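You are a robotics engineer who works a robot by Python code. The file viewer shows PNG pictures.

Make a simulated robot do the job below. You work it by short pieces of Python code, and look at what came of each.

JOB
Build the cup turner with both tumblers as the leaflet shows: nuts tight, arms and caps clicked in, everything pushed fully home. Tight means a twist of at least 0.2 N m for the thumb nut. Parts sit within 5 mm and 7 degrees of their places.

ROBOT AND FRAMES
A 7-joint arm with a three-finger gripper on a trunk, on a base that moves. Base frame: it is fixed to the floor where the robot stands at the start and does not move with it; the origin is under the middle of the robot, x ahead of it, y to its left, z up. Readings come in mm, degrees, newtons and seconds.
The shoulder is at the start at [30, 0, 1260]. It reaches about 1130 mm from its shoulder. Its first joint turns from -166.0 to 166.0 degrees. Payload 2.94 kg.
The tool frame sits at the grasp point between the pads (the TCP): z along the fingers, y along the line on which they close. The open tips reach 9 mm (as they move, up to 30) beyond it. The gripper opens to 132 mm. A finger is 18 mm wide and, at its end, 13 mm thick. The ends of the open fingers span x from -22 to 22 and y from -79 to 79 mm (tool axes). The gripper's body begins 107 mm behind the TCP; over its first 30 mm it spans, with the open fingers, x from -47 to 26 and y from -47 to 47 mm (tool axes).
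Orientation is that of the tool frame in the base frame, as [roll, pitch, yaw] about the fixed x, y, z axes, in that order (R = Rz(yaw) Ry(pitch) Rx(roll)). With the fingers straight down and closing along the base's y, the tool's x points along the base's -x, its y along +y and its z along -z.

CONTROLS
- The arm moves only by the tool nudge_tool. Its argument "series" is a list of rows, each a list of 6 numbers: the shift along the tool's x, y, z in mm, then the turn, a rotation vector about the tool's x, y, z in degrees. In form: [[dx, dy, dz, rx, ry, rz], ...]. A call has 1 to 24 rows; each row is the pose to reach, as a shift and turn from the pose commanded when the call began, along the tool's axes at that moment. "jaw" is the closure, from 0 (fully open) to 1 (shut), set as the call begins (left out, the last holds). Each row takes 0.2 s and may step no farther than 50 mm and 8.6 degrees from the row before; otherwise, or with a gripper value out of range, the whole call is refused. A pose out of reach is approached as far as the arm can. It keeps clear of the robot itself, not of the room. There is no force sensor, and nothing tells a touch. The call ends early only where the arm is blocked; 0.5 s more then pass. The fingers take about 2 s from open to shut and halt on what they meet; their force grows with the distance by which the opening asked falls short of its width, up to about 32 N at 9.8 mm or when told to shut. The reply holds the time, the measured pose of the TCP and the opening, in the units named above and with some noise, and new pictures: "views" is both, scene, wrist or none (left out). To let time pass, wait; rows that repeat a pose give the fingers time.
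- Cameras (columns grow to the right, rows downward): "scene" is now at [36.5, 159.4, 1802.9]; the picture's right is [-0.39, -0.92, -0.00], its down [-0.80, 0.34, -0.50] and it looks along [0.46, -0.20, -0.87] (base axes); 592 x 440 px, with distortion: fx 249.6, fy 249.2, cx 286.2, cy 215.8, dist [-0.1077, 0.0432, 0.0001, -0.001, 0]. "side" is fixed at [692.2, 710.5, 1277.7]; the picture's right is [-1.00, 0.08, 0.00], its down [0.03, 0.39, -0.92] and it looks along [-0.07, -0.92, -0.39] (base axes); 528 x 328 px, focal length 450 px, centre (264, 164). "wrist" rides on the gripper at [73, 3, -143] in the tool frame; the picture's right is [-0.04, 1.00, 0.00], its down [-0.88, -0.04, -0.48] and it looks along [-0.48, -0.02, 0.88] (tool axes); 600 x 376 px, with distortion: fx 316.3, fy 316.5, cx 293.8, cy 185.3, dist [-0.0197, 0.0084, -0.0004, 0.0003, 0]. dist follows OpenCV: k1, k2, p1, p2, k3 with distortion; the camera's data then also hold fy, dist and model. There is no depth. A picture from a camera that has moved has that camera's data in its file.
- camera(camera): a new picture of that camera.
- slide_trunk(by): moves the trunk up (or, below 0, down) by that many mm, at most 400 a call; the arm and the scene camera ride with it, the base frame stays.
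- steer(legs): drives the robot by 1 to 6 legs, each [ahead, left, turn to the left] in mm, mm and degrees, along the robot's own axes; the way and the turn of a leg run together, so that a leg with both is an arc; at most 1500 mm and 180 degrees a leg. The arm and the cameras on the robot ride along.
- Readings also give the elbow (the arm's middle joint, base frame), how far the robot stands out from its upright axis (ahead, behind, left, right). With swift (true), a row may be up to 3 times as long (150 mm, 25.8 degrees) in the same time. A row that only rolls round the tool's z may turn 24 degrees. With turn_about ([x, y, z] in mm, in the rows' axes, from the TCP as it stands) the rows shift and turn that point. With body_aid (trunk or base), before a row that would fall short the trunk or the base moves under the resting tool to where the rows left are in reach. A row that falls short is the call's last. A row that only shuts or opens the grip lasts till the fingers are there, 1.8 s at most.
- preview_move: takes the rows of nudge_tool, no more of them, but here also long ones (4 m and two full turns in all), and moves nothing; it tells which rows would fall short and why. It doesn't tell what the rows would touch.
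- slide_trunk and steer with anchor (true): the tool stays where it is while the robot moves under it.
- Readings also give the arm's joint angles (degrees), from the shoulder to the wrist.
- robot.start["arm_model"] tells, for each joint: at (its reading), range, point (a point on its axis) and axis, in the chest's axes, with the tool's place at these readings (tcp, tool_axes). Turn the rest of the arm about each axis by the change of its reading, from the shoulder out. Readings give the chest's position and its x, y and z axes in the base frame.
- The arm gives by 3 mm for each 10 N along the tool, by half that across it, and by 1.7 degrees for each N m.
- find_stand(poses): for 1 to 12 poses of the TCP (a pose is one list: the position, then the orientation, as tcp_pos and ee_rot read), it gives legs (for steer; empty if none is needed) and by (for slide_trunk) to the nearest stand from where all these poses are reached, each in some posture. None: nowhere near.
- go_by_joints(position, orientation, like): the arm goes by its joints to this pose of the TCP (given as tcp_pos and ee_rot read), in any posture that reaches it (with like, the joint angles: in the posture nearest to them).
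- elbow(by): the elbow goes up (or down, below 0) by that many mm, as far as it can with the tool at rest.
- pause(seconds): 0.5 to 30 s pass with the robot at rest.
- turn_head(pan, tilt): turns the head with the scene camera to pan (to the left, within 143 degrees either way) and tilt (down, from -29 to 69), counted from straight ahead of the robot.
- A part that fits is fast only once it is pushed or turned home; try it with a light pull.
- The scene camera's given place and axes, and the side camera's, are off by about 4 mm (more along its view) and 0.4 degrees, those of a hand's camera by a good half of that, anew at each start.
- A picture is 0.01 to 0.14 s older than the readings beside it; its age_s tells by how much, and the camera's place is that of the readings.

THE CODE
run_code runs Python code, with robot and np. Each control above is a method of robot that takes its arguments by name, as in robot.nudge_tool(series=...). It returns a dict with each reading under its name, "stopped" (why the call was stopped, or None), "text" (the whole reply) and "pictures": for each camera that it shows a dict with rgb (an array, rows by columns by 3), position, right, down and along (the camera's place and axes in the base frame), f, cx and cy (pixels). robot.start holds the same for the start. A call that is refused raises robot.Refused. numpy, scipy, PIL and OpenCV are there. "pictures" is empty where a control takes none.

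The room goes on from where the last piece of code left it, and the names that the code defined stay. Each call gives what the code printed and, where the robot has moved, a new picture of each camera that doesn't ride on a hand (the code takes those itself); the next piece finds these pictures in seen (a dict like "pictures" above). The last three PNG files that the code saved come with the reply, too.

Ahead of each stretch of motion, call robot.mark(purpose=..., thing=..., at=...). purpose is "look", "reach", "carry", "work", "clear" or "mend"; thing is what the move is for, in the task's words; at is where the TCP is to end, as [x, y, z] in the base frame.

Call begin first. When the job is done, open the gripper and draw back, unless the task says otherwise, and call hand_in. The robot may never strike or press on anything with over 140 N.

Request:
begin()

```text
The code runs in /workdir/runs/start0.
time: 0.0
tcp_pos: [306.7, -428.5, 1046.3]
ee_rot: [179.9, -0.1, -180.0]
opening: 132.1
joint angles: [57.3, 12.5, 27.6, 102.9, 0.1, 36.9, -57.4]
elbow: [152.5, -189.0, 1623.5]
trunk travel left (down, up): [-324.0, 216.0]
robot x, y, heading: [-2.9, 2.5, 0.2]
stands out: [370.0, 270.0, 270.0, 517.0]
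chest position: [4.4, -2.2, 1258.9]
chest axes: [[1.0, 0.0, -0.0026], [0.0, 1.0, 0.0023], [0.0026, -0.0023, 1.0]]
head pan, tilt: [-23.2, 60.0]
at 0 s; pictures: scene, side
```

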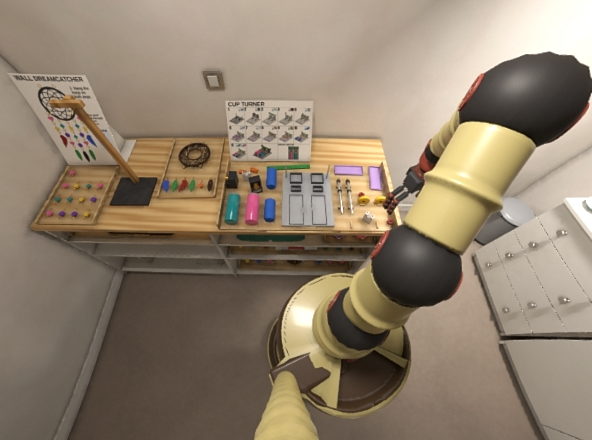

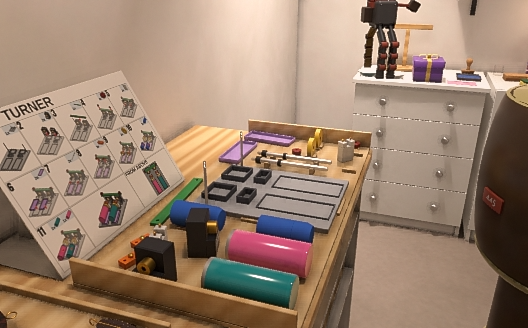

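```python
import numpy as np, cv2
from PIL import Image
print(robot.start.keys())
print(robot.start['text'])
print(robot.start['arm_model'])
for k,v in robot.start['pictures'].items():
    print(k,{a:b for a,b in v.items() if a!='rgb'})
def save(rgb,name,crop=None,s=3):
    im=Image.fromarray(np.asarray(rgb).astype(np.uint8))
    if crop: im=im.crop(crop)
    im=im.resize((int(im.width*s),int(im.height*s)),Image.LANCZOS); im.save(name)
P=robot.start['pictures']
save(P['scene']['rgb'],'a.png',(200,85,420,245),6)
save(P['side']['rgb'],'b.png',(0,50,400,328),3.5)
w=robot.camera(camera='wrist')
print({a:b for a,b in w['pictures']['wrist'].items() if a!='rgb'})
save(w['pictures']['wrist']['rgb'],'c.png',None,2)
```

```text
dict_keys(['stopped', 'text', 'time', 'tcp_pos', 'ee_rot', 'opening', 'joint angles', 'elbow', 'trunk travel left (down, up)', 'robot x, y, heading', 'stands out', 'chest position', 'chest axes', 'head pan, tilt', 'pictures', 'arm_model'])
time: 0.0
tcp_pos: [306.7, -428.5, 1046.3]
ee_rot: [179.9, -0.1, -180.0]
opening: 132.1
joint angles: [57.3, 12.5, 27.6, 102.9, 0.1, 36.9, -57.4]
elbow: [152.5, -189.0, 1623.5]
trunk travel left (down, up): [-324.0, 216.0]
robot x, y, heading: [-2.9, 2.5, 0.2]
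stands out: [370.0, 270.0, 270.0, 517.0]
chest position: [4.4, -2.2, 1258.9]
chest axes: [[1.0, 0.0, -0.0026], [0.0, 1.0, 0.0023], [0.0026, -0.0023, 1.0]]
head pan, tilt: [-23.2, 60.0]
{'at': [57.34, 12.53, 27.6, 102.88, 0.05, 36.88, -57.38], 'range': [[-164.0, 164.0], [-84.0, 118.0], [-26.0, 95.0], [2.0, 147.0], [-164.0, 164.0], [-115.0, 115.0], [-172.0, 172.0]], 'point': [[27.2, 2.5, -176.9], [26.7, 2.9, 1.1], [52.3, -37.4, 219.6], [146.9, -185.2, 364.3], [207.9, -280.2, 284.2], [299.6, -422.9, 60.5], [299.9, -423.2, -9.5]], 'axis': [[0.0026, -0.0023, -1.0], [0.8419, 0.5397, 0.0009], [0.8419, 0.5397, 0.0009], [0.8419, 0.5397, 0.0009], [0.3267, -0.5083, -0.7968], [0.8423, 0.5391, 0.0015], [0.0041, -0.0036, -1.0]], 'slides': [False, False, False, False, False, False, False], 'tcp': [300.7, -423.9, -207.5], 'tool_axes': [[-1.0, 0.0001, -0.0041], [0.0001, 1.0, -0.0036], [0.0041, -0.0036, -1.0]]}
scene {'position': array([  36.5,  159.4, 1802.9]), 'right': array([-0.3944, -0.9189, -0.0011]), 'down': array([-0.7973,  0.3428, -0.4969]), 'along': array([ 0.457 , -0.1951, -0.8678]), 'f': 249.6, 'cx': 286.2, 'cy': 215.8, 'fy': 249.2, 'dist': array([-1.077e-01,  4.320e-02,  1.000e-04, -1.000e-03,  0.000e+00]), 'model': 'radial', 'age_s': 0.037}
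wrist {'position': array([ 232.7, -424.5, 1189.6]), 'right': array([0.0437, 0.9991, 0.0013]), 'down': array([ 0.8798, -0.0391,  0.4736]), 'along': array([ 0.4733, -0.0196, -0.8808]), 'f': 316.3, 'cx': 293.8, 'cy': 185.3, 'fy': 316.5, 'dist': array([-0.0197,  0.0084, -0.0004,  0.0003,  0.    ]), 'model': 'radial', 'age_s': 0.023}
side {'position': array([ 692.2,  710.5, 1277.7]), 'right': array([-0.9968,  0.0798,  0.    ]), 'down': array([ 0.0313,  0.391 , -0.9199]), 'along': array([-0.0734, -0.9169, -0.3922]), 'f': 449.7, 'cx': 264.0, 'cy': 164.0, 'age_s': 0.026}
{'position': array([ 232.7, -424.5, 1189.6]), 'right': array([0.0437, 0.9991, 0.0013]), 'down': array([ 0.8798, -0.0391,  0.4736]), 'along': array([ 0.4733, -0.0196, -0.8808]), 'f': 316.3, 'cx': 293.8, 'cy': 185.3, 'fy': 316.5, 'dist': array([-0.0197,  0.0084, -0.0004,  0.0003,  0.    ]), 'model': 'radial', 'age_s': 0.023}
at 0 s; pictures: a.png, b.png, c.png
```

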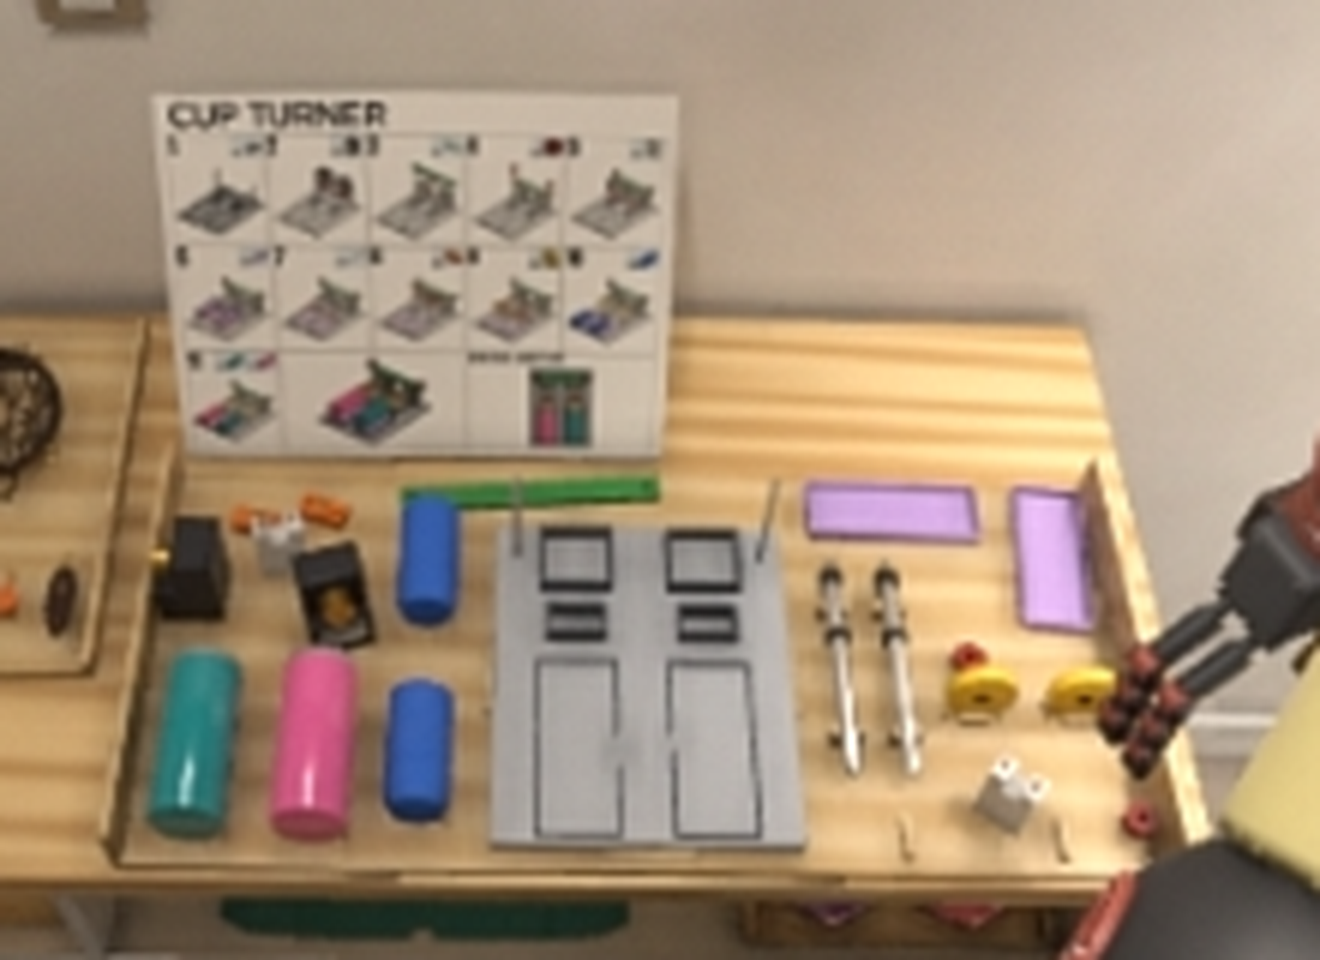

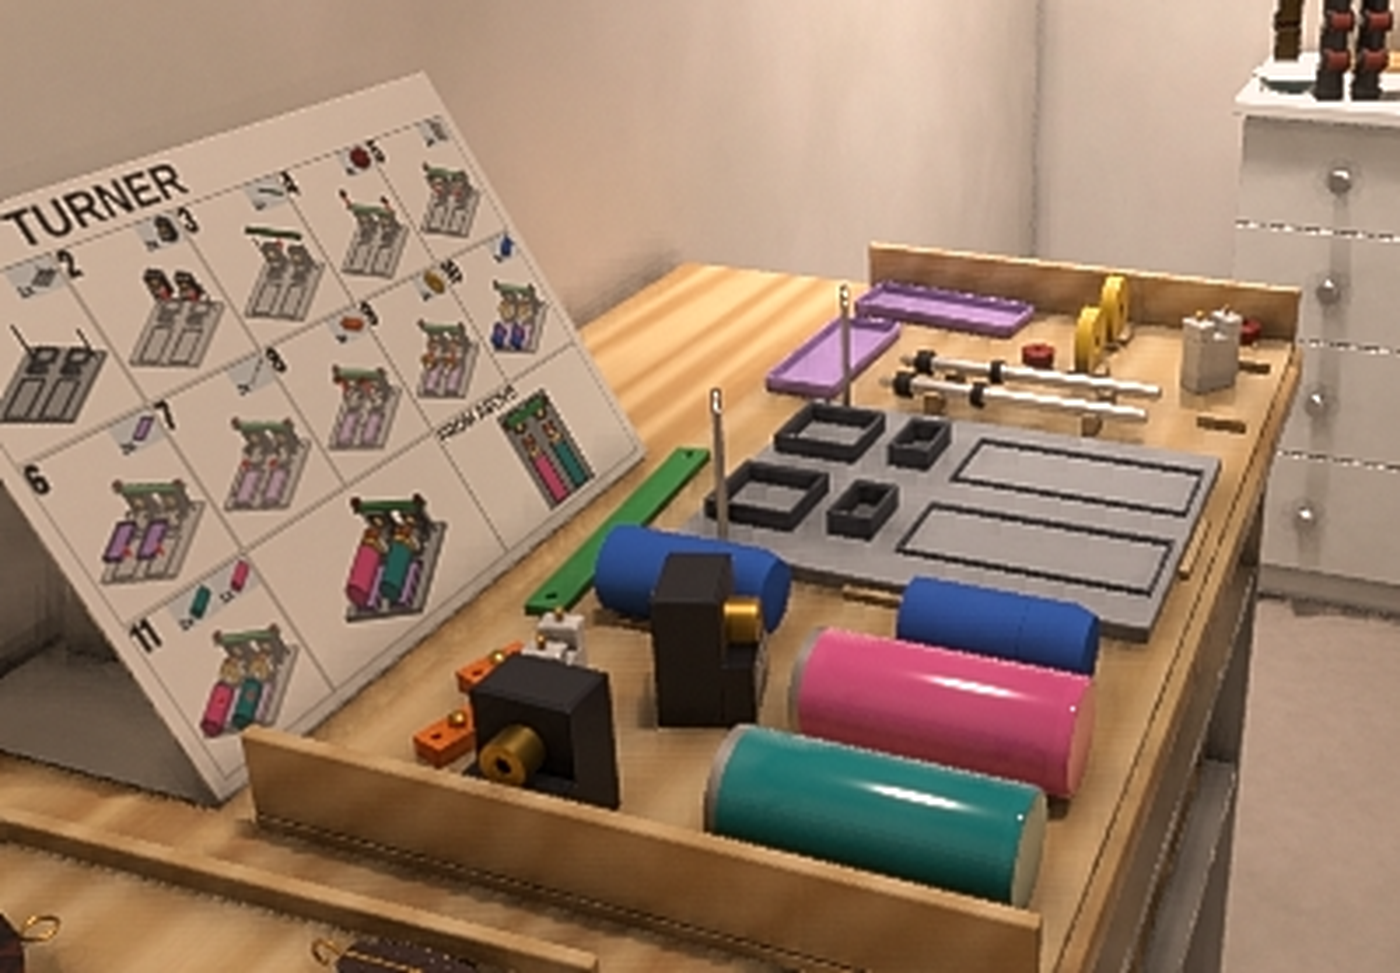

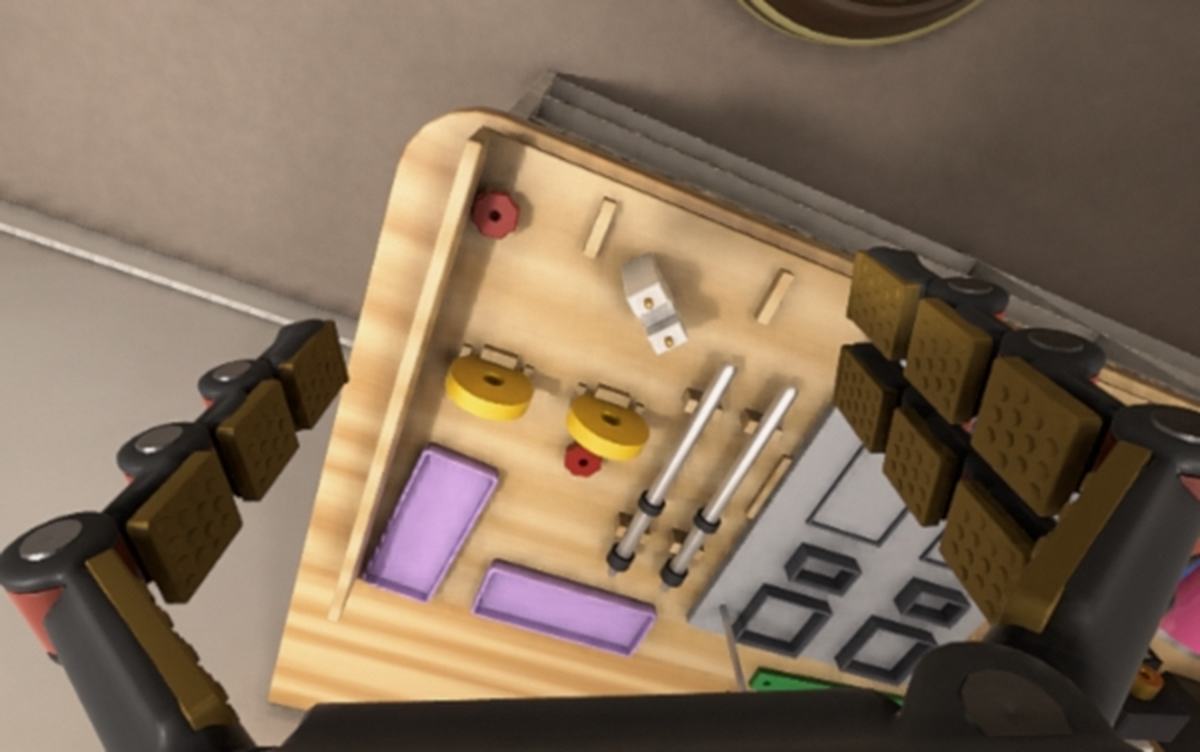

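```python
from scipy.spatial.transform import Rotation as Rot
def Rm(e): return Rot.from_euler('xyz',e,degrees=True).as_matrix()
def K_(c):
    return np.array([[c['f'],0,c['cx']],[0,c.get('fy',c['f']),c['cy']],[0,0,1.]]), np.array(c.get('dist',np.zeros(5)),float)
def Rc(c):
    M=np.array([c['right'],c['down'],c['along']],float)
    u,s,vt=np.linalg.svd(M); return u@vt
def ray(c,uv):
    K,d=K_(c)
    p=cv2.undistortPointsIter(np.array([[uv]],float),K,d,None,None,(3,50,1e-9))[0,0]
    v=Rc(c).T@np.array([p[0],p[1],1]); return np.array(c['position'],float),v/np.linalg.norm(v)
def proj(c,P):
    K,d=K_(c); P=np.atleast_2d(np.array(P,float))
    Q=(P-np.array(c['position']))@Rc(c).T
    x=Q[:,0]/Q[:,2]; y=Q[:,1]/Q[:,2]; r2=x*x+y*y
    k=1+d[0]*r2+d[1]*r2*r2+d[4]*r2**3
    xd=x*k+2*d[2]*x*y+d[3]*(r2+2*x*x); yd=y*k+d[2]*(r2+2*y*y)+2*d[3]*x*y
    return np.stack([K[0,0]*xd+K[0,2],K[1,1]*yd+K[1,2]],1)
def onz(c,uv,z):
    o,v=ray(c,uv); return o+v*(z-o[2])/v[2]
def tri(obs):
    A=np.zeros((3,3));b=np.zeros(3);rs=[]
    for c,uv in obs:
        o,v=ray(c,uv);M=np.eye(3)-np.outer(v,v);A+=M;b+=M@o;rs.append((o,M))
    p=np.linalg.solve(A,b)
    return p,[round(float(np.linalg.norm(M@(p-o))),1) for o,M in rs]
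np.set_printoptions(precision=1,suppress=True,linewidth=150)
def avg(cam,n=8):
    ps=[robot.camera(camera=cam)['pictures'][cam] for i in range(n)]
    c=dict(ps[-1]); c['rgb']=np.mean([p['rgb'].astype(float) for p in ps],0)
    for k in ['position','right','down','along']: c[k]=np.mean([p[k] for p in ps],0)
    return c
S0=avg('scene');D0=avg('side');W0=avg('wrist')
sc=lambda u,v:(200+(u+.5)/6-.5,85+(v+.5)/6-.5)
sd=lambda u,v:((u+.5)/3.5-.5,50+(v+.5)/3.5-.5)
wr=lambda u,v:((u+.5)/2-.5,(v+.5)/2-.5)
for n,o in {
 'leaf TR':[(S0,sc(679,96)),(D0,sd(422,70))],
 'leaf BR':[(S0,sc(661,458)),(D0,sd(645,460))],
 'leaf BL':[(S0,sc(186,456)),(D0,sd(220,802))],
 'base FR':[(S0,sc(804,846)),(D0,sd(1220,458))],
 'base FL':[(S0,sc(492,843)),(D0,sd(1148,628))],
 'stud R':[(S0,sc(778,480)),(D0,sd(844,286))],
 'stud L':[(S0,sc(518,478)),(D0,sd(716,390))],
 'nut':[(S0,sc(968,655)),(D0,sd(1038,347)),(W0,wr(582,462))],
 'nut2':[(S0,sc(1140,820)),(W0,wr(495,215))],
 'bar hole':[(S0,sc(648,487)),(D0,sd(690,455)),(W0,wr(768,683))],
}.items(): print(n,*tri(o))
```

```text
leaf TR [ 945.9 -367.9 1071. ] [3.8, 3.8]
leaf BR [ 813.1 -308.5  807. ] [5.6, 5.6]
leaf BL [978.5  75.2 813.8] [3.7, 3.7]
base FR [ 419.4 -231.4  827.3] [2.3, 2.3]
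base FL [513.1 -21.5 826.4] [2.2, 2.2]
stud R [ 668.2 -327.7  924.3] [3.4, 3.4]
stud L [ 748.3 -143.9  925.1] [2.9, 2.9]
nut [ 511.8 -438.9  826. ] [9.0, 2.8, 9.0]
nut2 [ 332.3 -481.6  823.2] [7.8, 7.8]
bar hole [ 777.2 -280.3  816.9] [7.5, 2.5, 7.0]
at 0 s; pictures: none, as the robot has not moved
```

```python
def rect(c,O,ex,ey,w,h,s,interp=cv2.INTER_CUBIC):
    us,vs=np.meshgrid(np.arange(int(w*s))/s,np.arange(int(h*s))/s)
    P=np.array(O)+us[...,None]*np.array(ex)+vs[...,None]*np.array(ey)
    uv=proj(c,P.reshape(-1,3)).reshape(us.shape+(2,)).astype(np.float32)
    return np.clip(cv2.remap(c['rgb'].astype(np.float32),uv[...,0],uv[...,1],interp),0,255).astype(np.uint8)
TR=np.array([945.9,-367.9,1071]);BR=np.array([813.1,-308.5,809]);BL=np.array([978.5,75.2,811])
ex=(BR-BL);w_=np.linalg.norm(ex);ex/=w_
ey=BR-TR;h_=np.linalg.norm(ey);ey/=h_
print(w_,h_,ex@ey, np.degrees(np.arctan2(-ex[0],ex[1])))
TL=TR-ex*w_
Image.fromarray(rect(D0,TL,ex,ey,w_,h_,3.5,cv2.INTER_LANCZOS4)).save('a.png')
Image.fromarray(rect(S0,TL,ex,ey,w_,h_,3.5,cv2.INTER_LANCZOS4)).save('b.png')
print(np.abs(D0['rgb']-P['side']['rgb']).mean())
save(D0['rgb'],'c.png',(100,120,380,328),5)
```

```text
417.8359127695943 299.68016284031876 -0.002417081348333198 156.68077180825927
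0.6449027238851934
at 0 s; pictures: a.png, b.png, c.png
```

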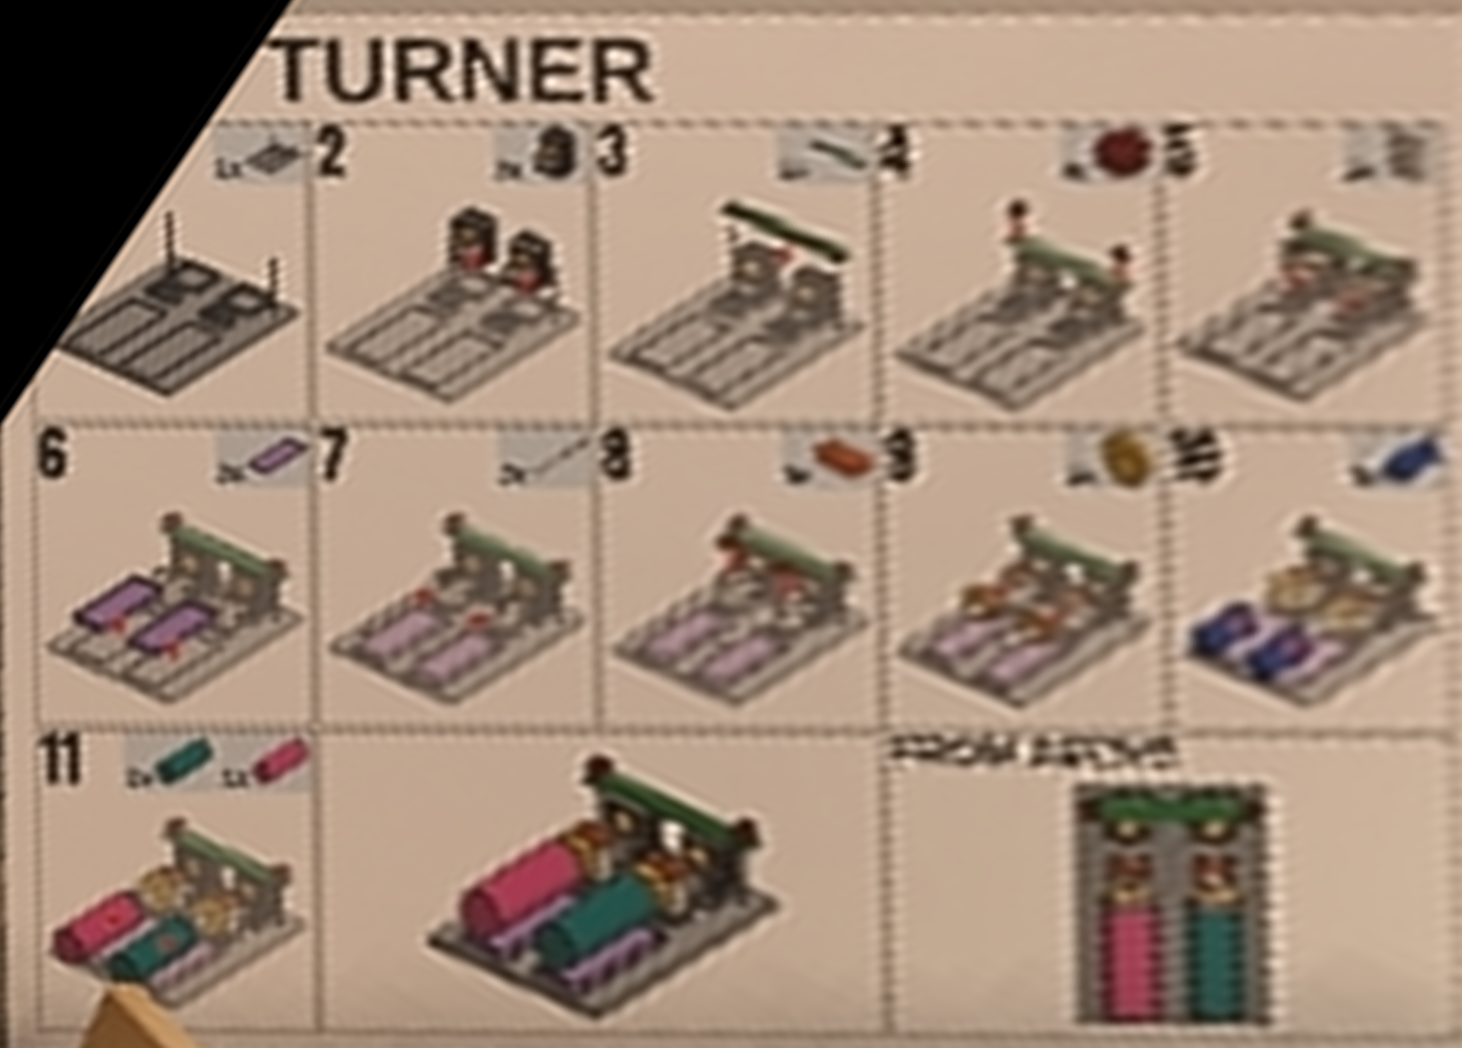

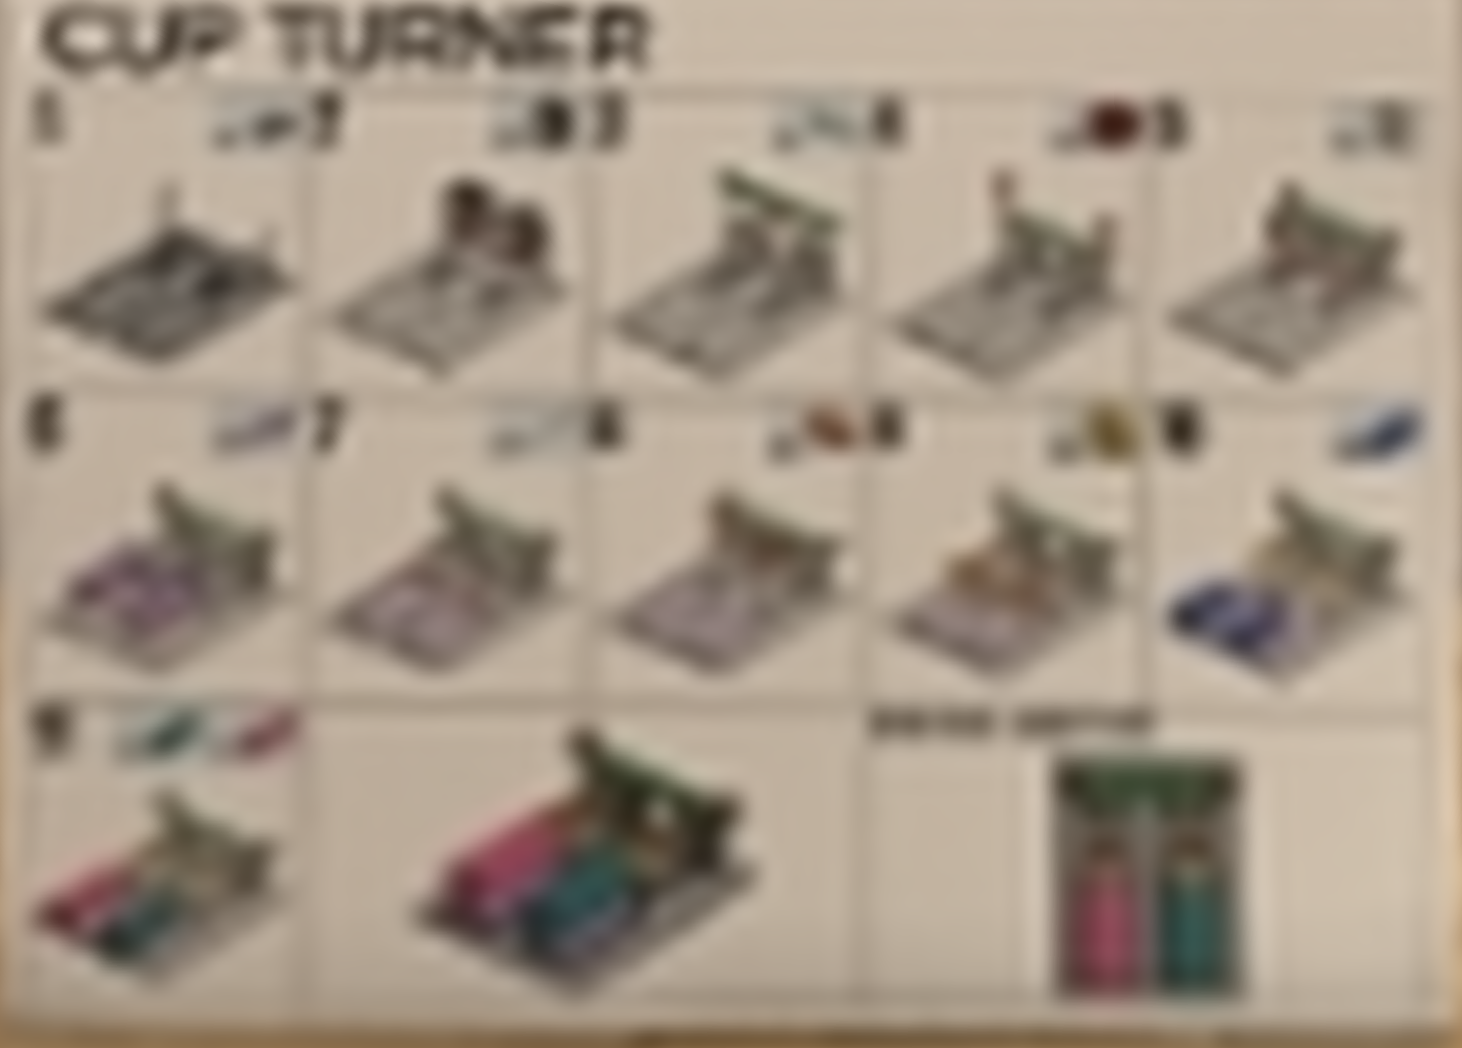

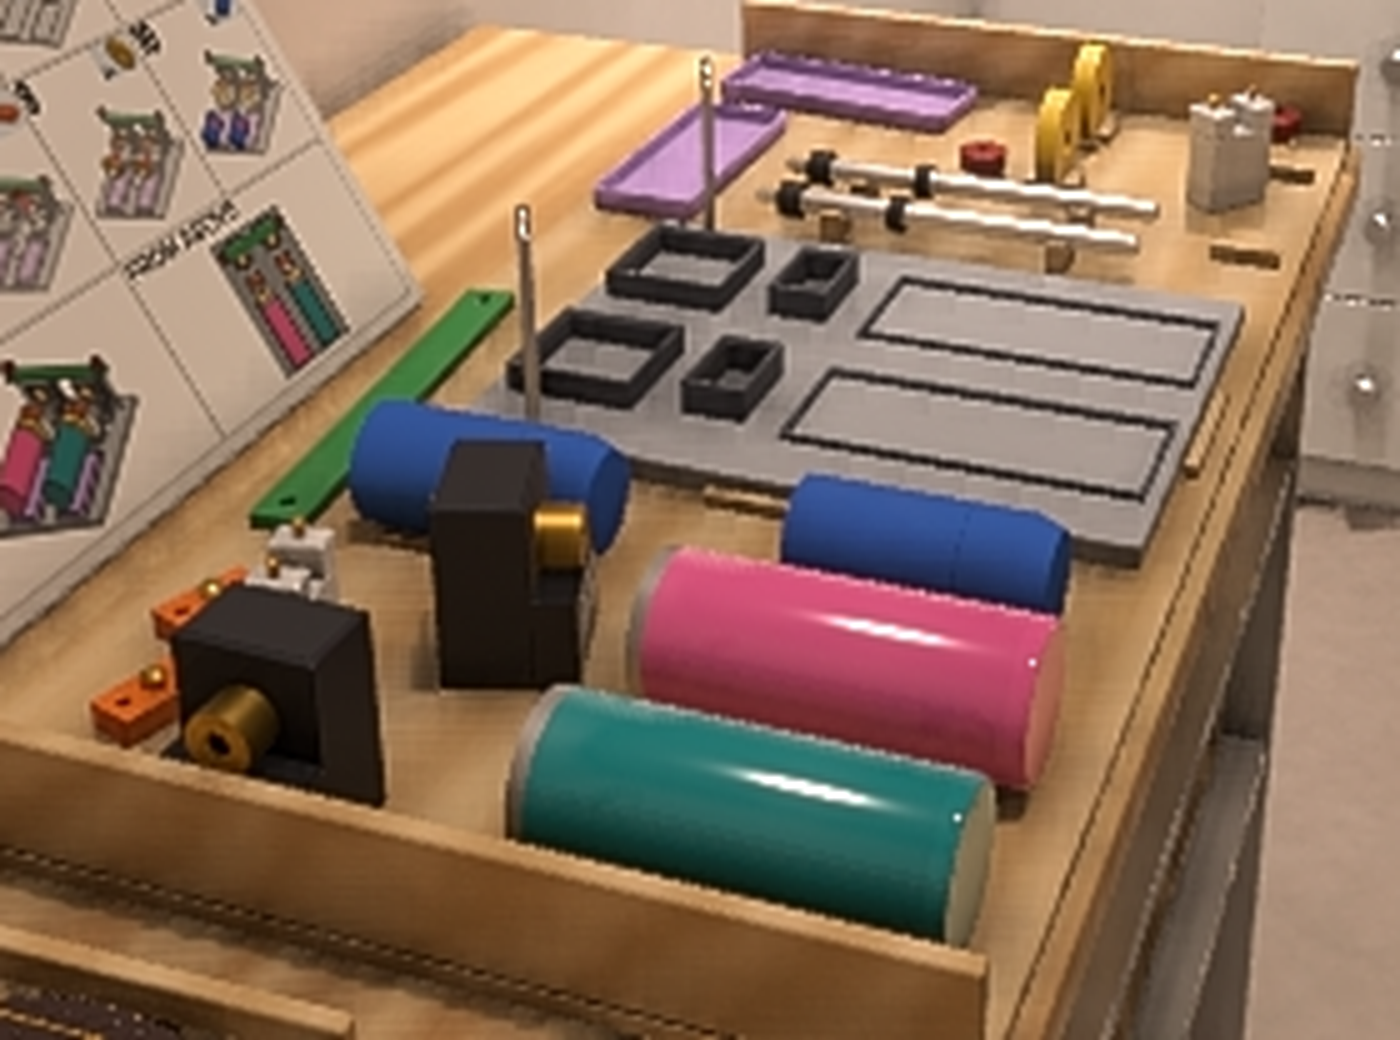

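```python
TH=np.radians(-23.3)
RT=np.array([[np.cos(TH),-np.sin(TH),0],[np.sin(TH),np.cos(TH),0],[0,0,1]])  # table->base
toB=lambda p:np.array(p,float)@RT.T
toT=lambda p:np.array(p,float)@RT
def camT(c):
    c=dict(c)
    for k in ['position','right','down','along']: c[k]=toT(c[k])
    return c
S0T,D0T,W0T=camT(S0),camT(D0),camT(W0)
def ortho(c,z,X0,X1,Y0,Y1,s,name,grid=50,pts=None):
    # picture: up=+X, left=+Y
    im=rect(c,[X1,Y1,z],[0,-1,0],[-1,0,0],Y1-Y0,X1-X0,s).copy()
    if grid:
        for X in range(int(np.ceil(X0/grid))*grid,int(X1)+1,grid):
            y=int(round((X1-X)*s)); 
            cv2.putText(im,str(X),(2,y-2),0,0.45,(255,0,0),1)
            for Y in range(int(np.ceil(Y0/grid))*grid,int(Y1)+1,grid):
                x=int(round((Y1-Y)*s)); cv2.drawMarker(im,(x,y),(255,0,0),0,7,1)
        for Y in range(int(np.ceil(Y0/grid))*grid,int(Y1)+1,grid):
            cv2.putText(im,str(Y),(int((Y1-Y)*s)+2,12),0,0.45,(255,0,0),1)
    Image.fromarray(im).save(name)
ortho(S0T,815,420,900,-380,500,1.7,'a.png')
ortho(W0T,815,420,900,-380,200,2.3,'b.png')
for i in range(3):
    r=robot.camera(camera='wrist'); print({k:v for k,v in r.items() if k not in('pictures',)})
print(toT(robot.start['tcp_pos']))
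```

```text
{'stopped': None, 'text': 'taken', 'taken': ''}
{'stopped': None, 'text': 'taken', 'taken': ''}
{'stopped': None, 'text': 'taken', 'taken': ''}
[ 451.2 -272.2 1046.3]
at 0 s; pictures: a.png, b.png
```

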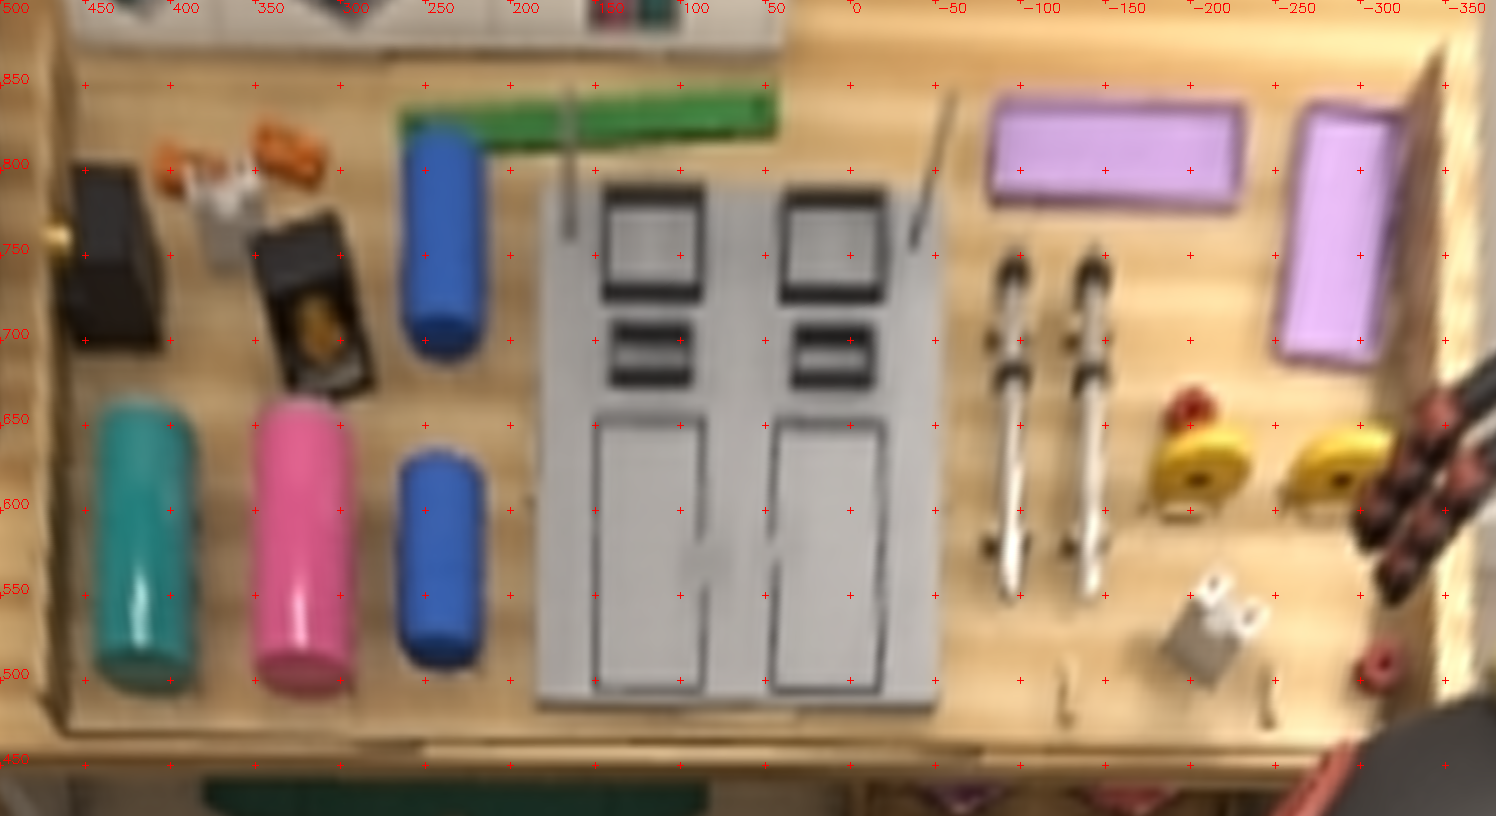

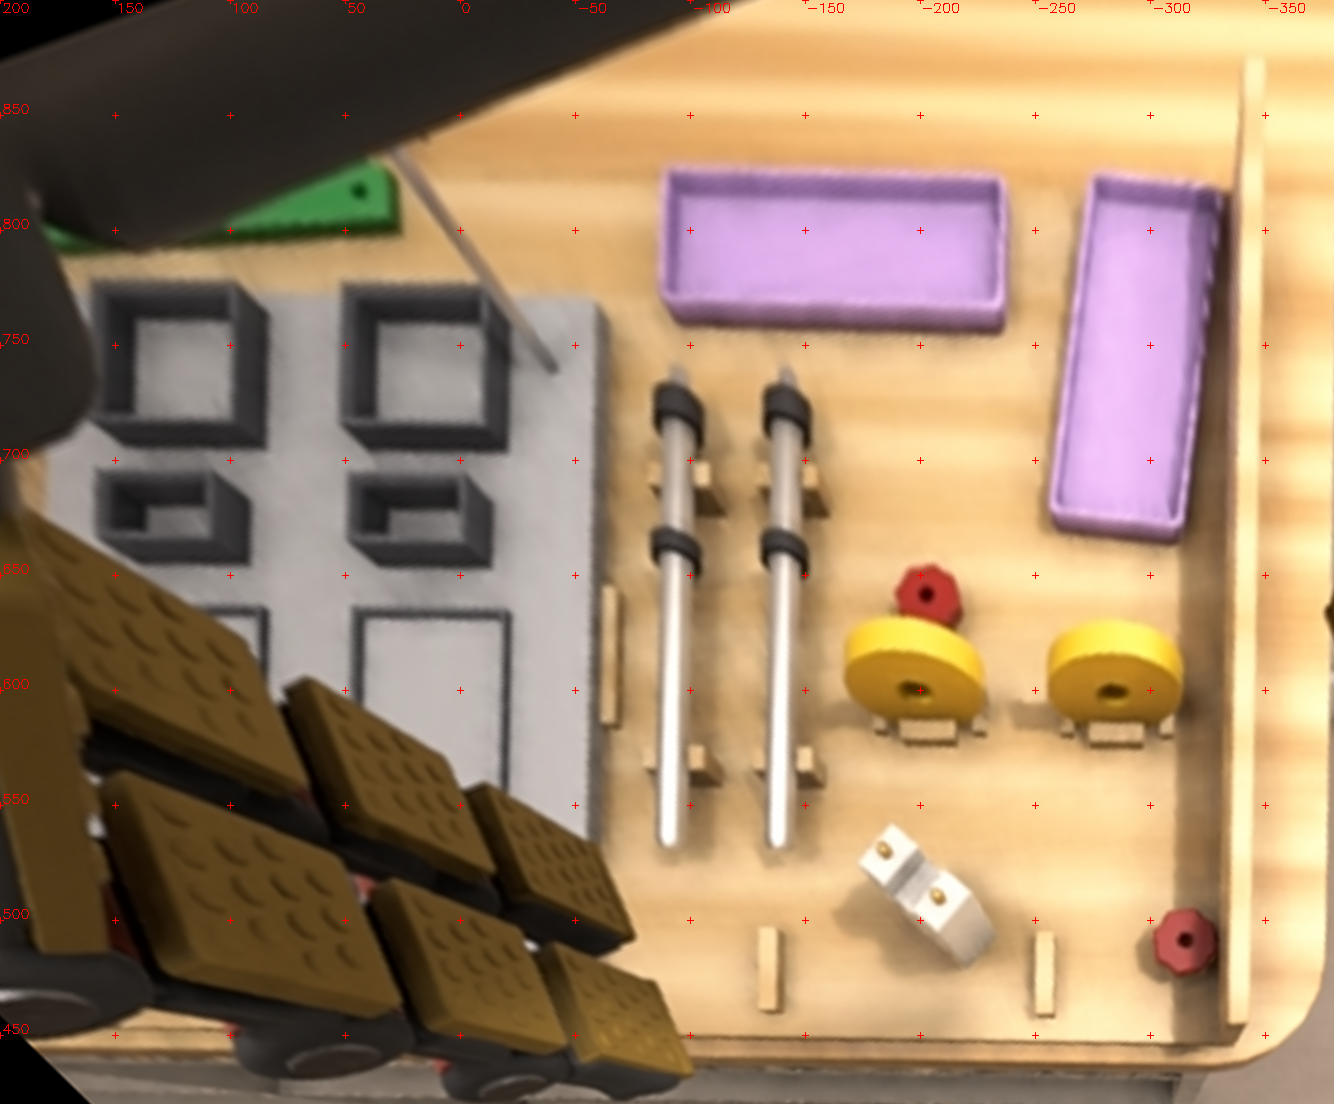

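```python
from scipy.spatial.transform import Slerp
R0=np.array([[-1,0,0],[0,1,0],[0,0,-1.]])
def Rz(a): return Rot.from_euler('z',a,degrees=True).as_matrix()
def Ry(a): return Rot.from_euler('y',a,degrees=True).as_matrix()
def Rx(a): return Rot.from_euler('x',a,degrees=True).as_matrix()
def ori(yaw=0,tilt=0,roll=0):
    # tilt>0: fingers point forward (away from the camera side)
    return Rz(yaw)@Ry(-tilt)@Rx(roll)@R0
class St: pass
st=St()
st.p=toT(robot.start['tcp_pos']); st.R=RT.T@Rm(robot.start['ee_rot']); st.last=robot.start; st.jaw=0
LOG=[];PICS=[]
def meas(r=None):
    r=r or st.last
    return toT(r['tcp_pos']),RT.T@Rm(r['ee_rot'])
def ang(Ra,Rb): return np.degrees(Rot.from_matrix(Ra.T@Rb).magnitude())
def path(wps,v=45,w=8.0,blend=0,p0=None,R0_=None,ease=True):
    ps=[st.p if p0 is None else p0]+[np.array(a[0],float) for a in wps]
    Rs=[st.R if R0_ is None else R0_]
    for a in wps: Rs.append(a[1] if a[1] is not None else Rs[-1])
    vs=[a[2] if len(a)>2 else v for a in wps]
    T=[0]
    for i in range(len(wps)):
        rv=np.degrees(Rot.from_matrix(Rs[i].T@Rs[i+1]).as_rotvec())
        T.append(T[-1]+max(np.linalg.norm(ps[i+1]-ps[i])/vs[i],np.linalg.norm(rv)/w,1e-3))
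    T=np.array(T); sl=Slerp(T,Rot.from_matrix(np.array(Rs))); ps=np.array(ps)
    if blend:
        n=max(1,int(np.ceil(T[-1]-1e-6))); ts=np.linspace(0,T[-1],n+1)[1:]
    else:
        ts=np.concatenate([np.linspace(T[i],T[i+1],max(1,int(np.ceil(T[i+1]-T[i]-1e-6)))+1)[1:] for i in range(len(wps))])
    return [(np.array([np.interp(t,T,ps[:,k]) for k in range(3)]),sl(min(t,T[-1])).as_matrix()) for t in ts]
def rows_of(poses,p=None,R=None):
    p=st.p if p is None else p; R=st.R if R is None else R
    return [[float(x) for x in list(R.T@(q-p))+list(np.degrees(Rot.from_matrix(R.T@Q).as_rotvec()))] for q,Q in poses]
def report(r):
    p,R=meas(r); e=np.degrees(Rot.from_matrix(R@st.R.T).as_rotvec())
    print('t=%.1f'%r['time'],'tcp',p,'err',p-st.p,'rot err',np.round(e,2).tolist(),'open',r['opening'],'j',r['joint angles'],'STOP '+str(r['stopped']) if r['stopped'] else '')
def run(poses,jaw=None,quiet=False,**kw):
    i=0
    while i<len(poses):
        n=min(24,len(poses)-i)
        while n>1 and max(ang(st.R,Q) for q,Q in poses[i:i+n])>175: n-=1
        ch=poses[i:i+n]; a=dict(series=rows_of(ch),**kw)
        if jaw is not None and i==0: a['jaw']=float(jaw); st.jaw=jaw
        r=robot.nudge_tool(**a); st.last=r
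        st.p,st.R=ch[-1][0].copy(),ch[-1][1].copy()
        LOG.append((st.p,st.R,{k:v for k,v in r.items() if k!='pictures'}))
        if r['stopped']:
            report(r); print(r['text']); st.p,st.R=meas(r); raise RuntimeError('stopped')
        i+=n
    if not quiet: report(r)
    return r
def go(wps,jaw=None,v=45,w=8.0,blend=0,quiet=False,**kw): return run(path(wps,v,w,blend),jaw,quiet,**kw)
def mark(purpose,thing,p): robot.mark(purpose=purpose,thing=thing,at=[float(x) for x in toB(p)])
def snap(name=None,s=2):
    c=camT(robot.camera(camera='wrist')['pictures']['wrist']); c['tp'],c['tR']=meas(); c['open']=st.last['opening']; c['cp'],c['cR']=st.p.copy(),st.R.copy()
    PICS.append(c)
    if name: show(c,name,s=s)
    print('pic',len(PICS)-1); return c
def show(c,name,crop=None,s=2,flip=False,grid=0):
    im=np.clip(np.asarray(c['rgb']),0,255).astype(np.uint8)
    x0,y0,x1,y1=crop or (0,0,im.shape[1],im.shape[0])
    im=cv2.resize(im[y0:y1,x0:x1],None,fx=s,fy=s,interpolation=cv2.INTER_CUBIC)
    if flip: im=im[::-1,::-1].copy()
    Image.fromarray(im).save(name)
W0T['tp'],W0T['tR']=meas(); W0T['open']=132.1; PICS.append(W0T)
jw=lambda o:float(np.clip(1-o/132.,0,1))
tgt=[600,40,1040]
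print(robot.preview_move(series=rows_of(path([(tgt,ori(0))])))['text'])
mark('reach','motor',[700,315,880])
go([(tgt,ori(0))],jaw=jw(90))
snap('c.png')
print(st.last['text'])
```

```text
every row is in reach
t=2.9 tcp [ 599.9   40.4 1043.7] err [-0.1  0.4  3.7] rot err [0.0, -0.2, 0.2] open 90.4 j [20.6, 19.6, 25.7, 93.5, 0.0, 40.7, 2.5] 
pic 1
time: 2.9
tcp_pos: [566.9, -200.2, 1043.7]
ee_rot: [-180.0, 0.2, 156.9]
opening: 90.4
joint angles: [20.6, 19.6, 25.7, 93.5, 0.0, 40.7, 2.5]
elbow: [275.2, -92.4, 1600.6]
joints allow a turn about the tool's z of: [170.0, -170.0]
trunk travel left (down, up): [-324.0, 216.0]
robot x, y, heading: [-2.9, 2.5, 0.2]
stands out: [629.0, 270.0, 273.0, 270.0]
chest position: [5.8, -0.7, 1259.0]
chest axes: [[1.0, 0.0001, -0.0046], [-0.0001, 1.0, 0.0006], [0.0046, -0.0006, 1.0]]
head pan, tilt: [-23.2, 60.0]
at 3 s; pictures: scene, side, c.png
```

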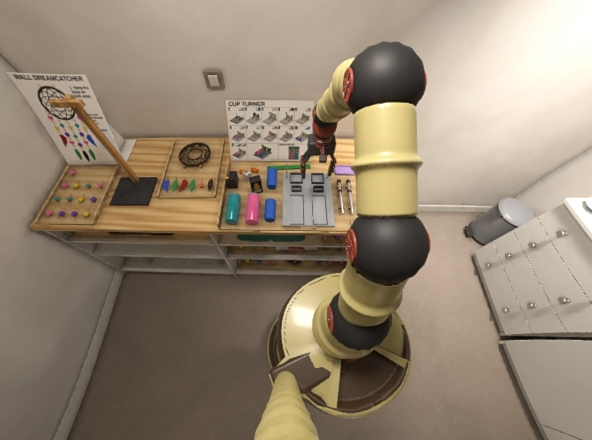

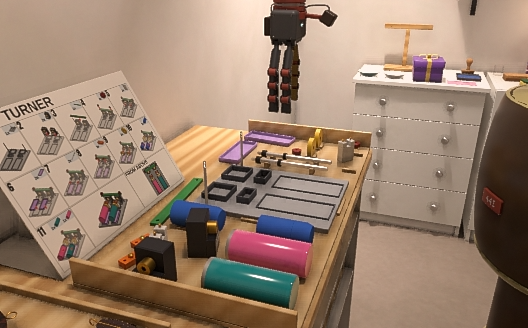

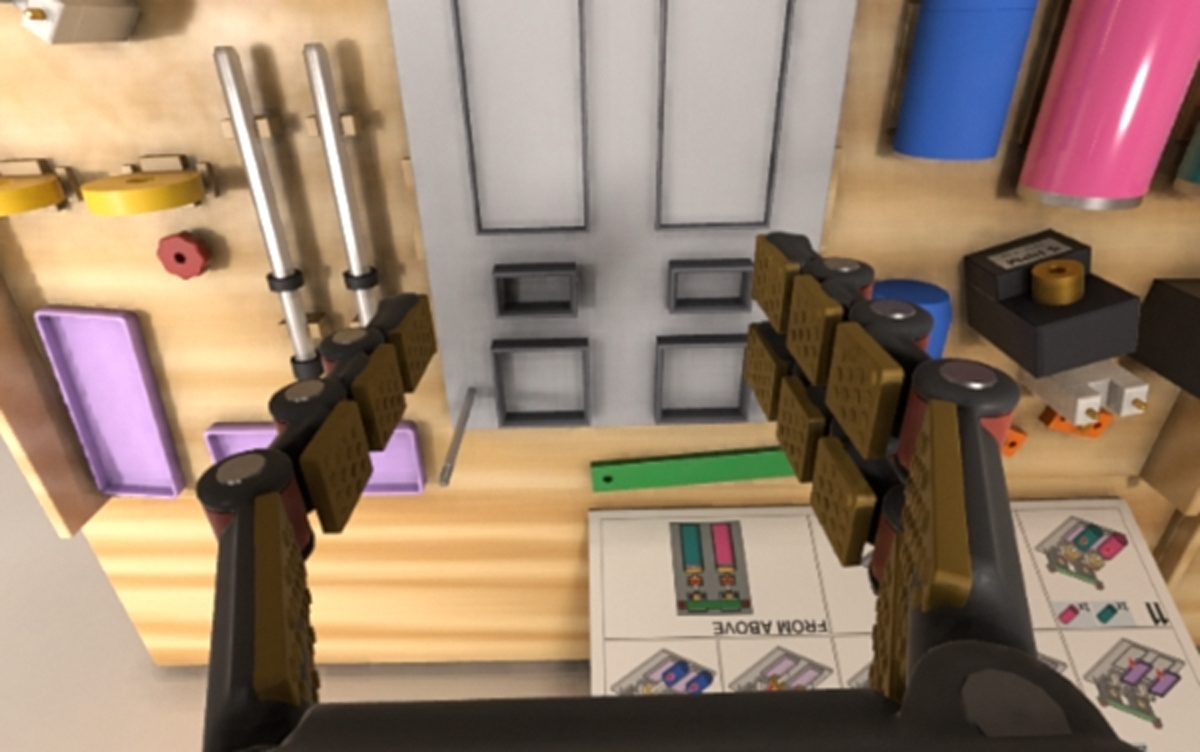

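```python
def sync():
    p,R=meas(); st.p,st.R=p.copy(),R.copy()
sync()
c=PICS[1]
print('motor top',[onz(c,wr(*q),895) for q in [(1033,340),(1139,298),(1137,349),(1036,376)]])
print(tri([(c,wr(1033,340)),(D0T,(100+545/5-.5,120+503/5-.5))]))
print(tri([(c,wr(446,482)),(D0T,(100+706/5-.5,120+60/5-.5))]))
go([([700,300,1010],ori(10,8))],jaw=jw(90))
snap('c.png')
```

```text
motor top [array([673.9, 265.9, 895. ]), array([652.8, 312. , 895. ]), array([681.4, 321.7, 895. ]), array([695.3, 273.8, 895. ])]
(array([683. , 285.4, 866.2]), [5.2, 5.2])
(array([738.8, -39.8, 918.4]), [4.0, 4.0])
t=5.4 tcp [ 698.8  298.  1007. ] err [-1.2 -2.  -3. ] rot err [-0.34, 0.25, -0.44] open 90.4 j [-0.5, 37.5, 21.2, 72.5, -3.1, 41.1, 16.4] 
pic 2
at 5 s; pictures: scene, side, c.png
```

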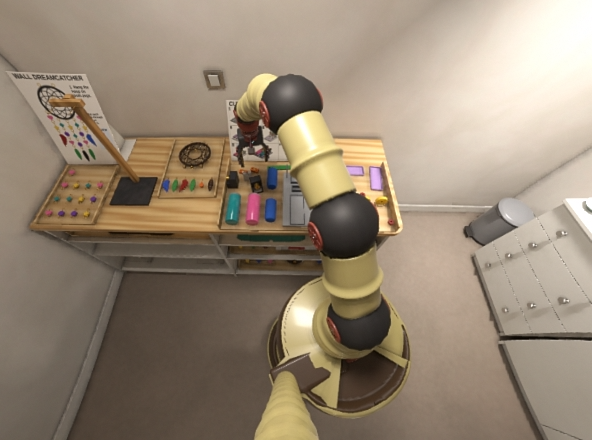

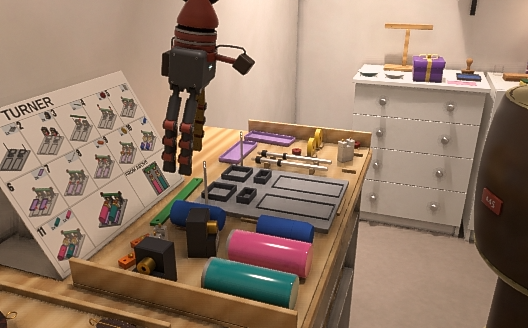

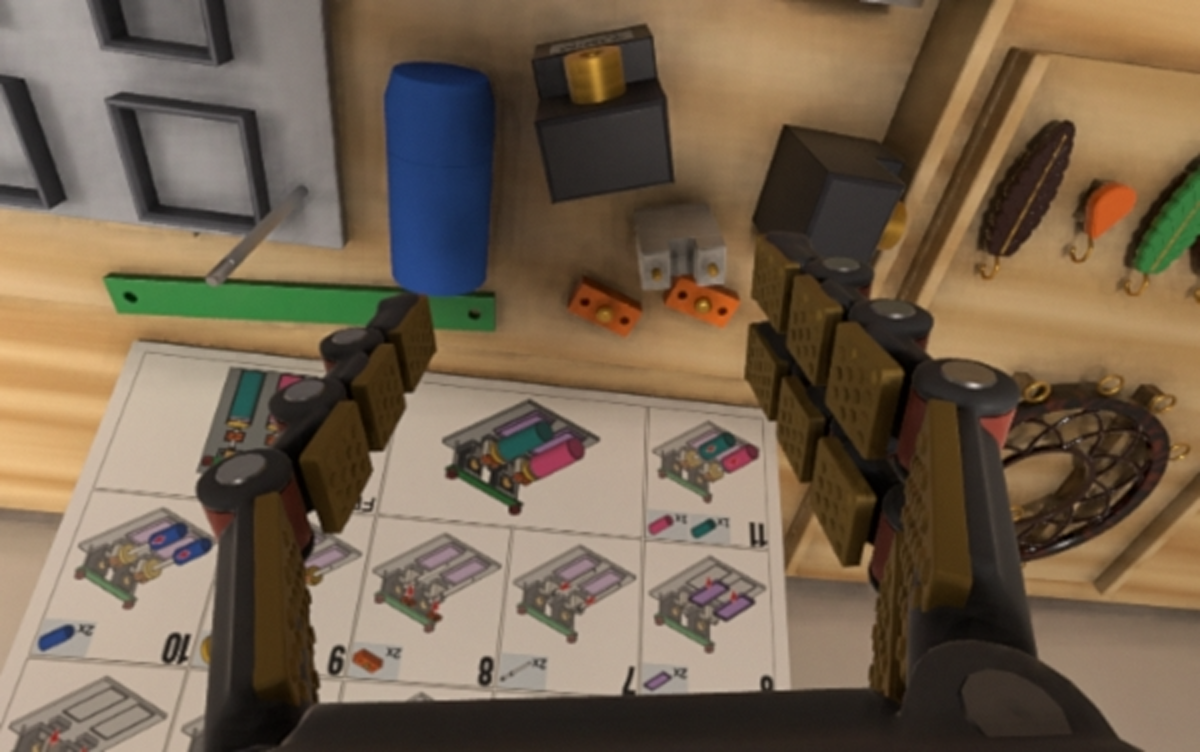

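```python
np.set_printoptions(precision=2,suppress=True,linewidth=150)
for c in PICS:
    print(c['tR'].T@(c['position']-c['tp']), np.round(c['tR'].T@c['right'],4).tolist(),np.round(c['tR'].T@c['along'],4).tolist())
for i in range(3):
    c=camT(robot.camera(camera='wrist')['pictures']['wrist']); print(c['position'],c['age_s'], PICS[2]['position'])
for i in range(3):
    r=robot.pause(seconds=0.5); st.last=r; report(r); print(r['chest position'])
c=snap()
TLt,ext,eyt=toT(TL),toT(ex),toT(ey)
Image.fromarray(rect(c,TLt+eyt*100,ext,eyt,w_,h_-90,3.6,cv2.INTER_LANCZOS4)).save('a.png')
show(c,'b.png',(240,0,480,190),6,flip=True)
```

```text
[  74.25    4.25 -143.16] [-0.0437, 0.9991, 0.0004] [-0.4748, -0.0211, 0.8799]
[  74.15    3.71 -140.66] [-0.0435, 0.9991, -0.0013] [-0.4751, -0.0195, 0.8798]
[  74.26    4.24 -142.76] [-0.0423, 0.9991, -0.0015] [-0.4754, -0.0188, 0.8795]
[ 606.56  287.47 1138.5 ] 0.024 [ 606.56  287.47 1138.5 ]
[ 606.56  287.47 1138.5 ] 0.024 [ 606.56  287.47 1138.5 ]
[ 606.56  287.47 1138.5 ] 0.024 [ 606.56  287.47 1138.5 ]
t=5.9 tcp [ 698.86  298.15 1006.7 ] err [-1.14 -1.85 -3.3 ] rot err [-0.15, 0.28, -0.41] open 90.4 j [-0.5, 37.5, 21.2, 72.5, -3.1, 41.1, 16.4] 
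[8.9, 1.2, 1259.2]
t=6.4 tcp [ 698.81  298.02 1006.8 ] err [-1.19 -1.98 -3.2 ] rot err [-0.25, 0.26, -0.43] open 90.4 j [-0.5, 37.5, 21.2, 72.5, -3.1, 41.1, 16.4] 
[8.9, 1.1, 1259.2]
t=6.9 tcp [ 698.81  298.02 1006.7 ] err [-1.19 -1.98 -3.3 ] rot err [-0.25, 0.26, -0.43] open 90.4 j [-0.5, 37.5, 21.2, 72.5, -3.1, 41.1, 16.4] 
[8.8, 1.1, 1259.2]
pic 3
at 7 s; pictures: scene, side, a.png, b.png
```

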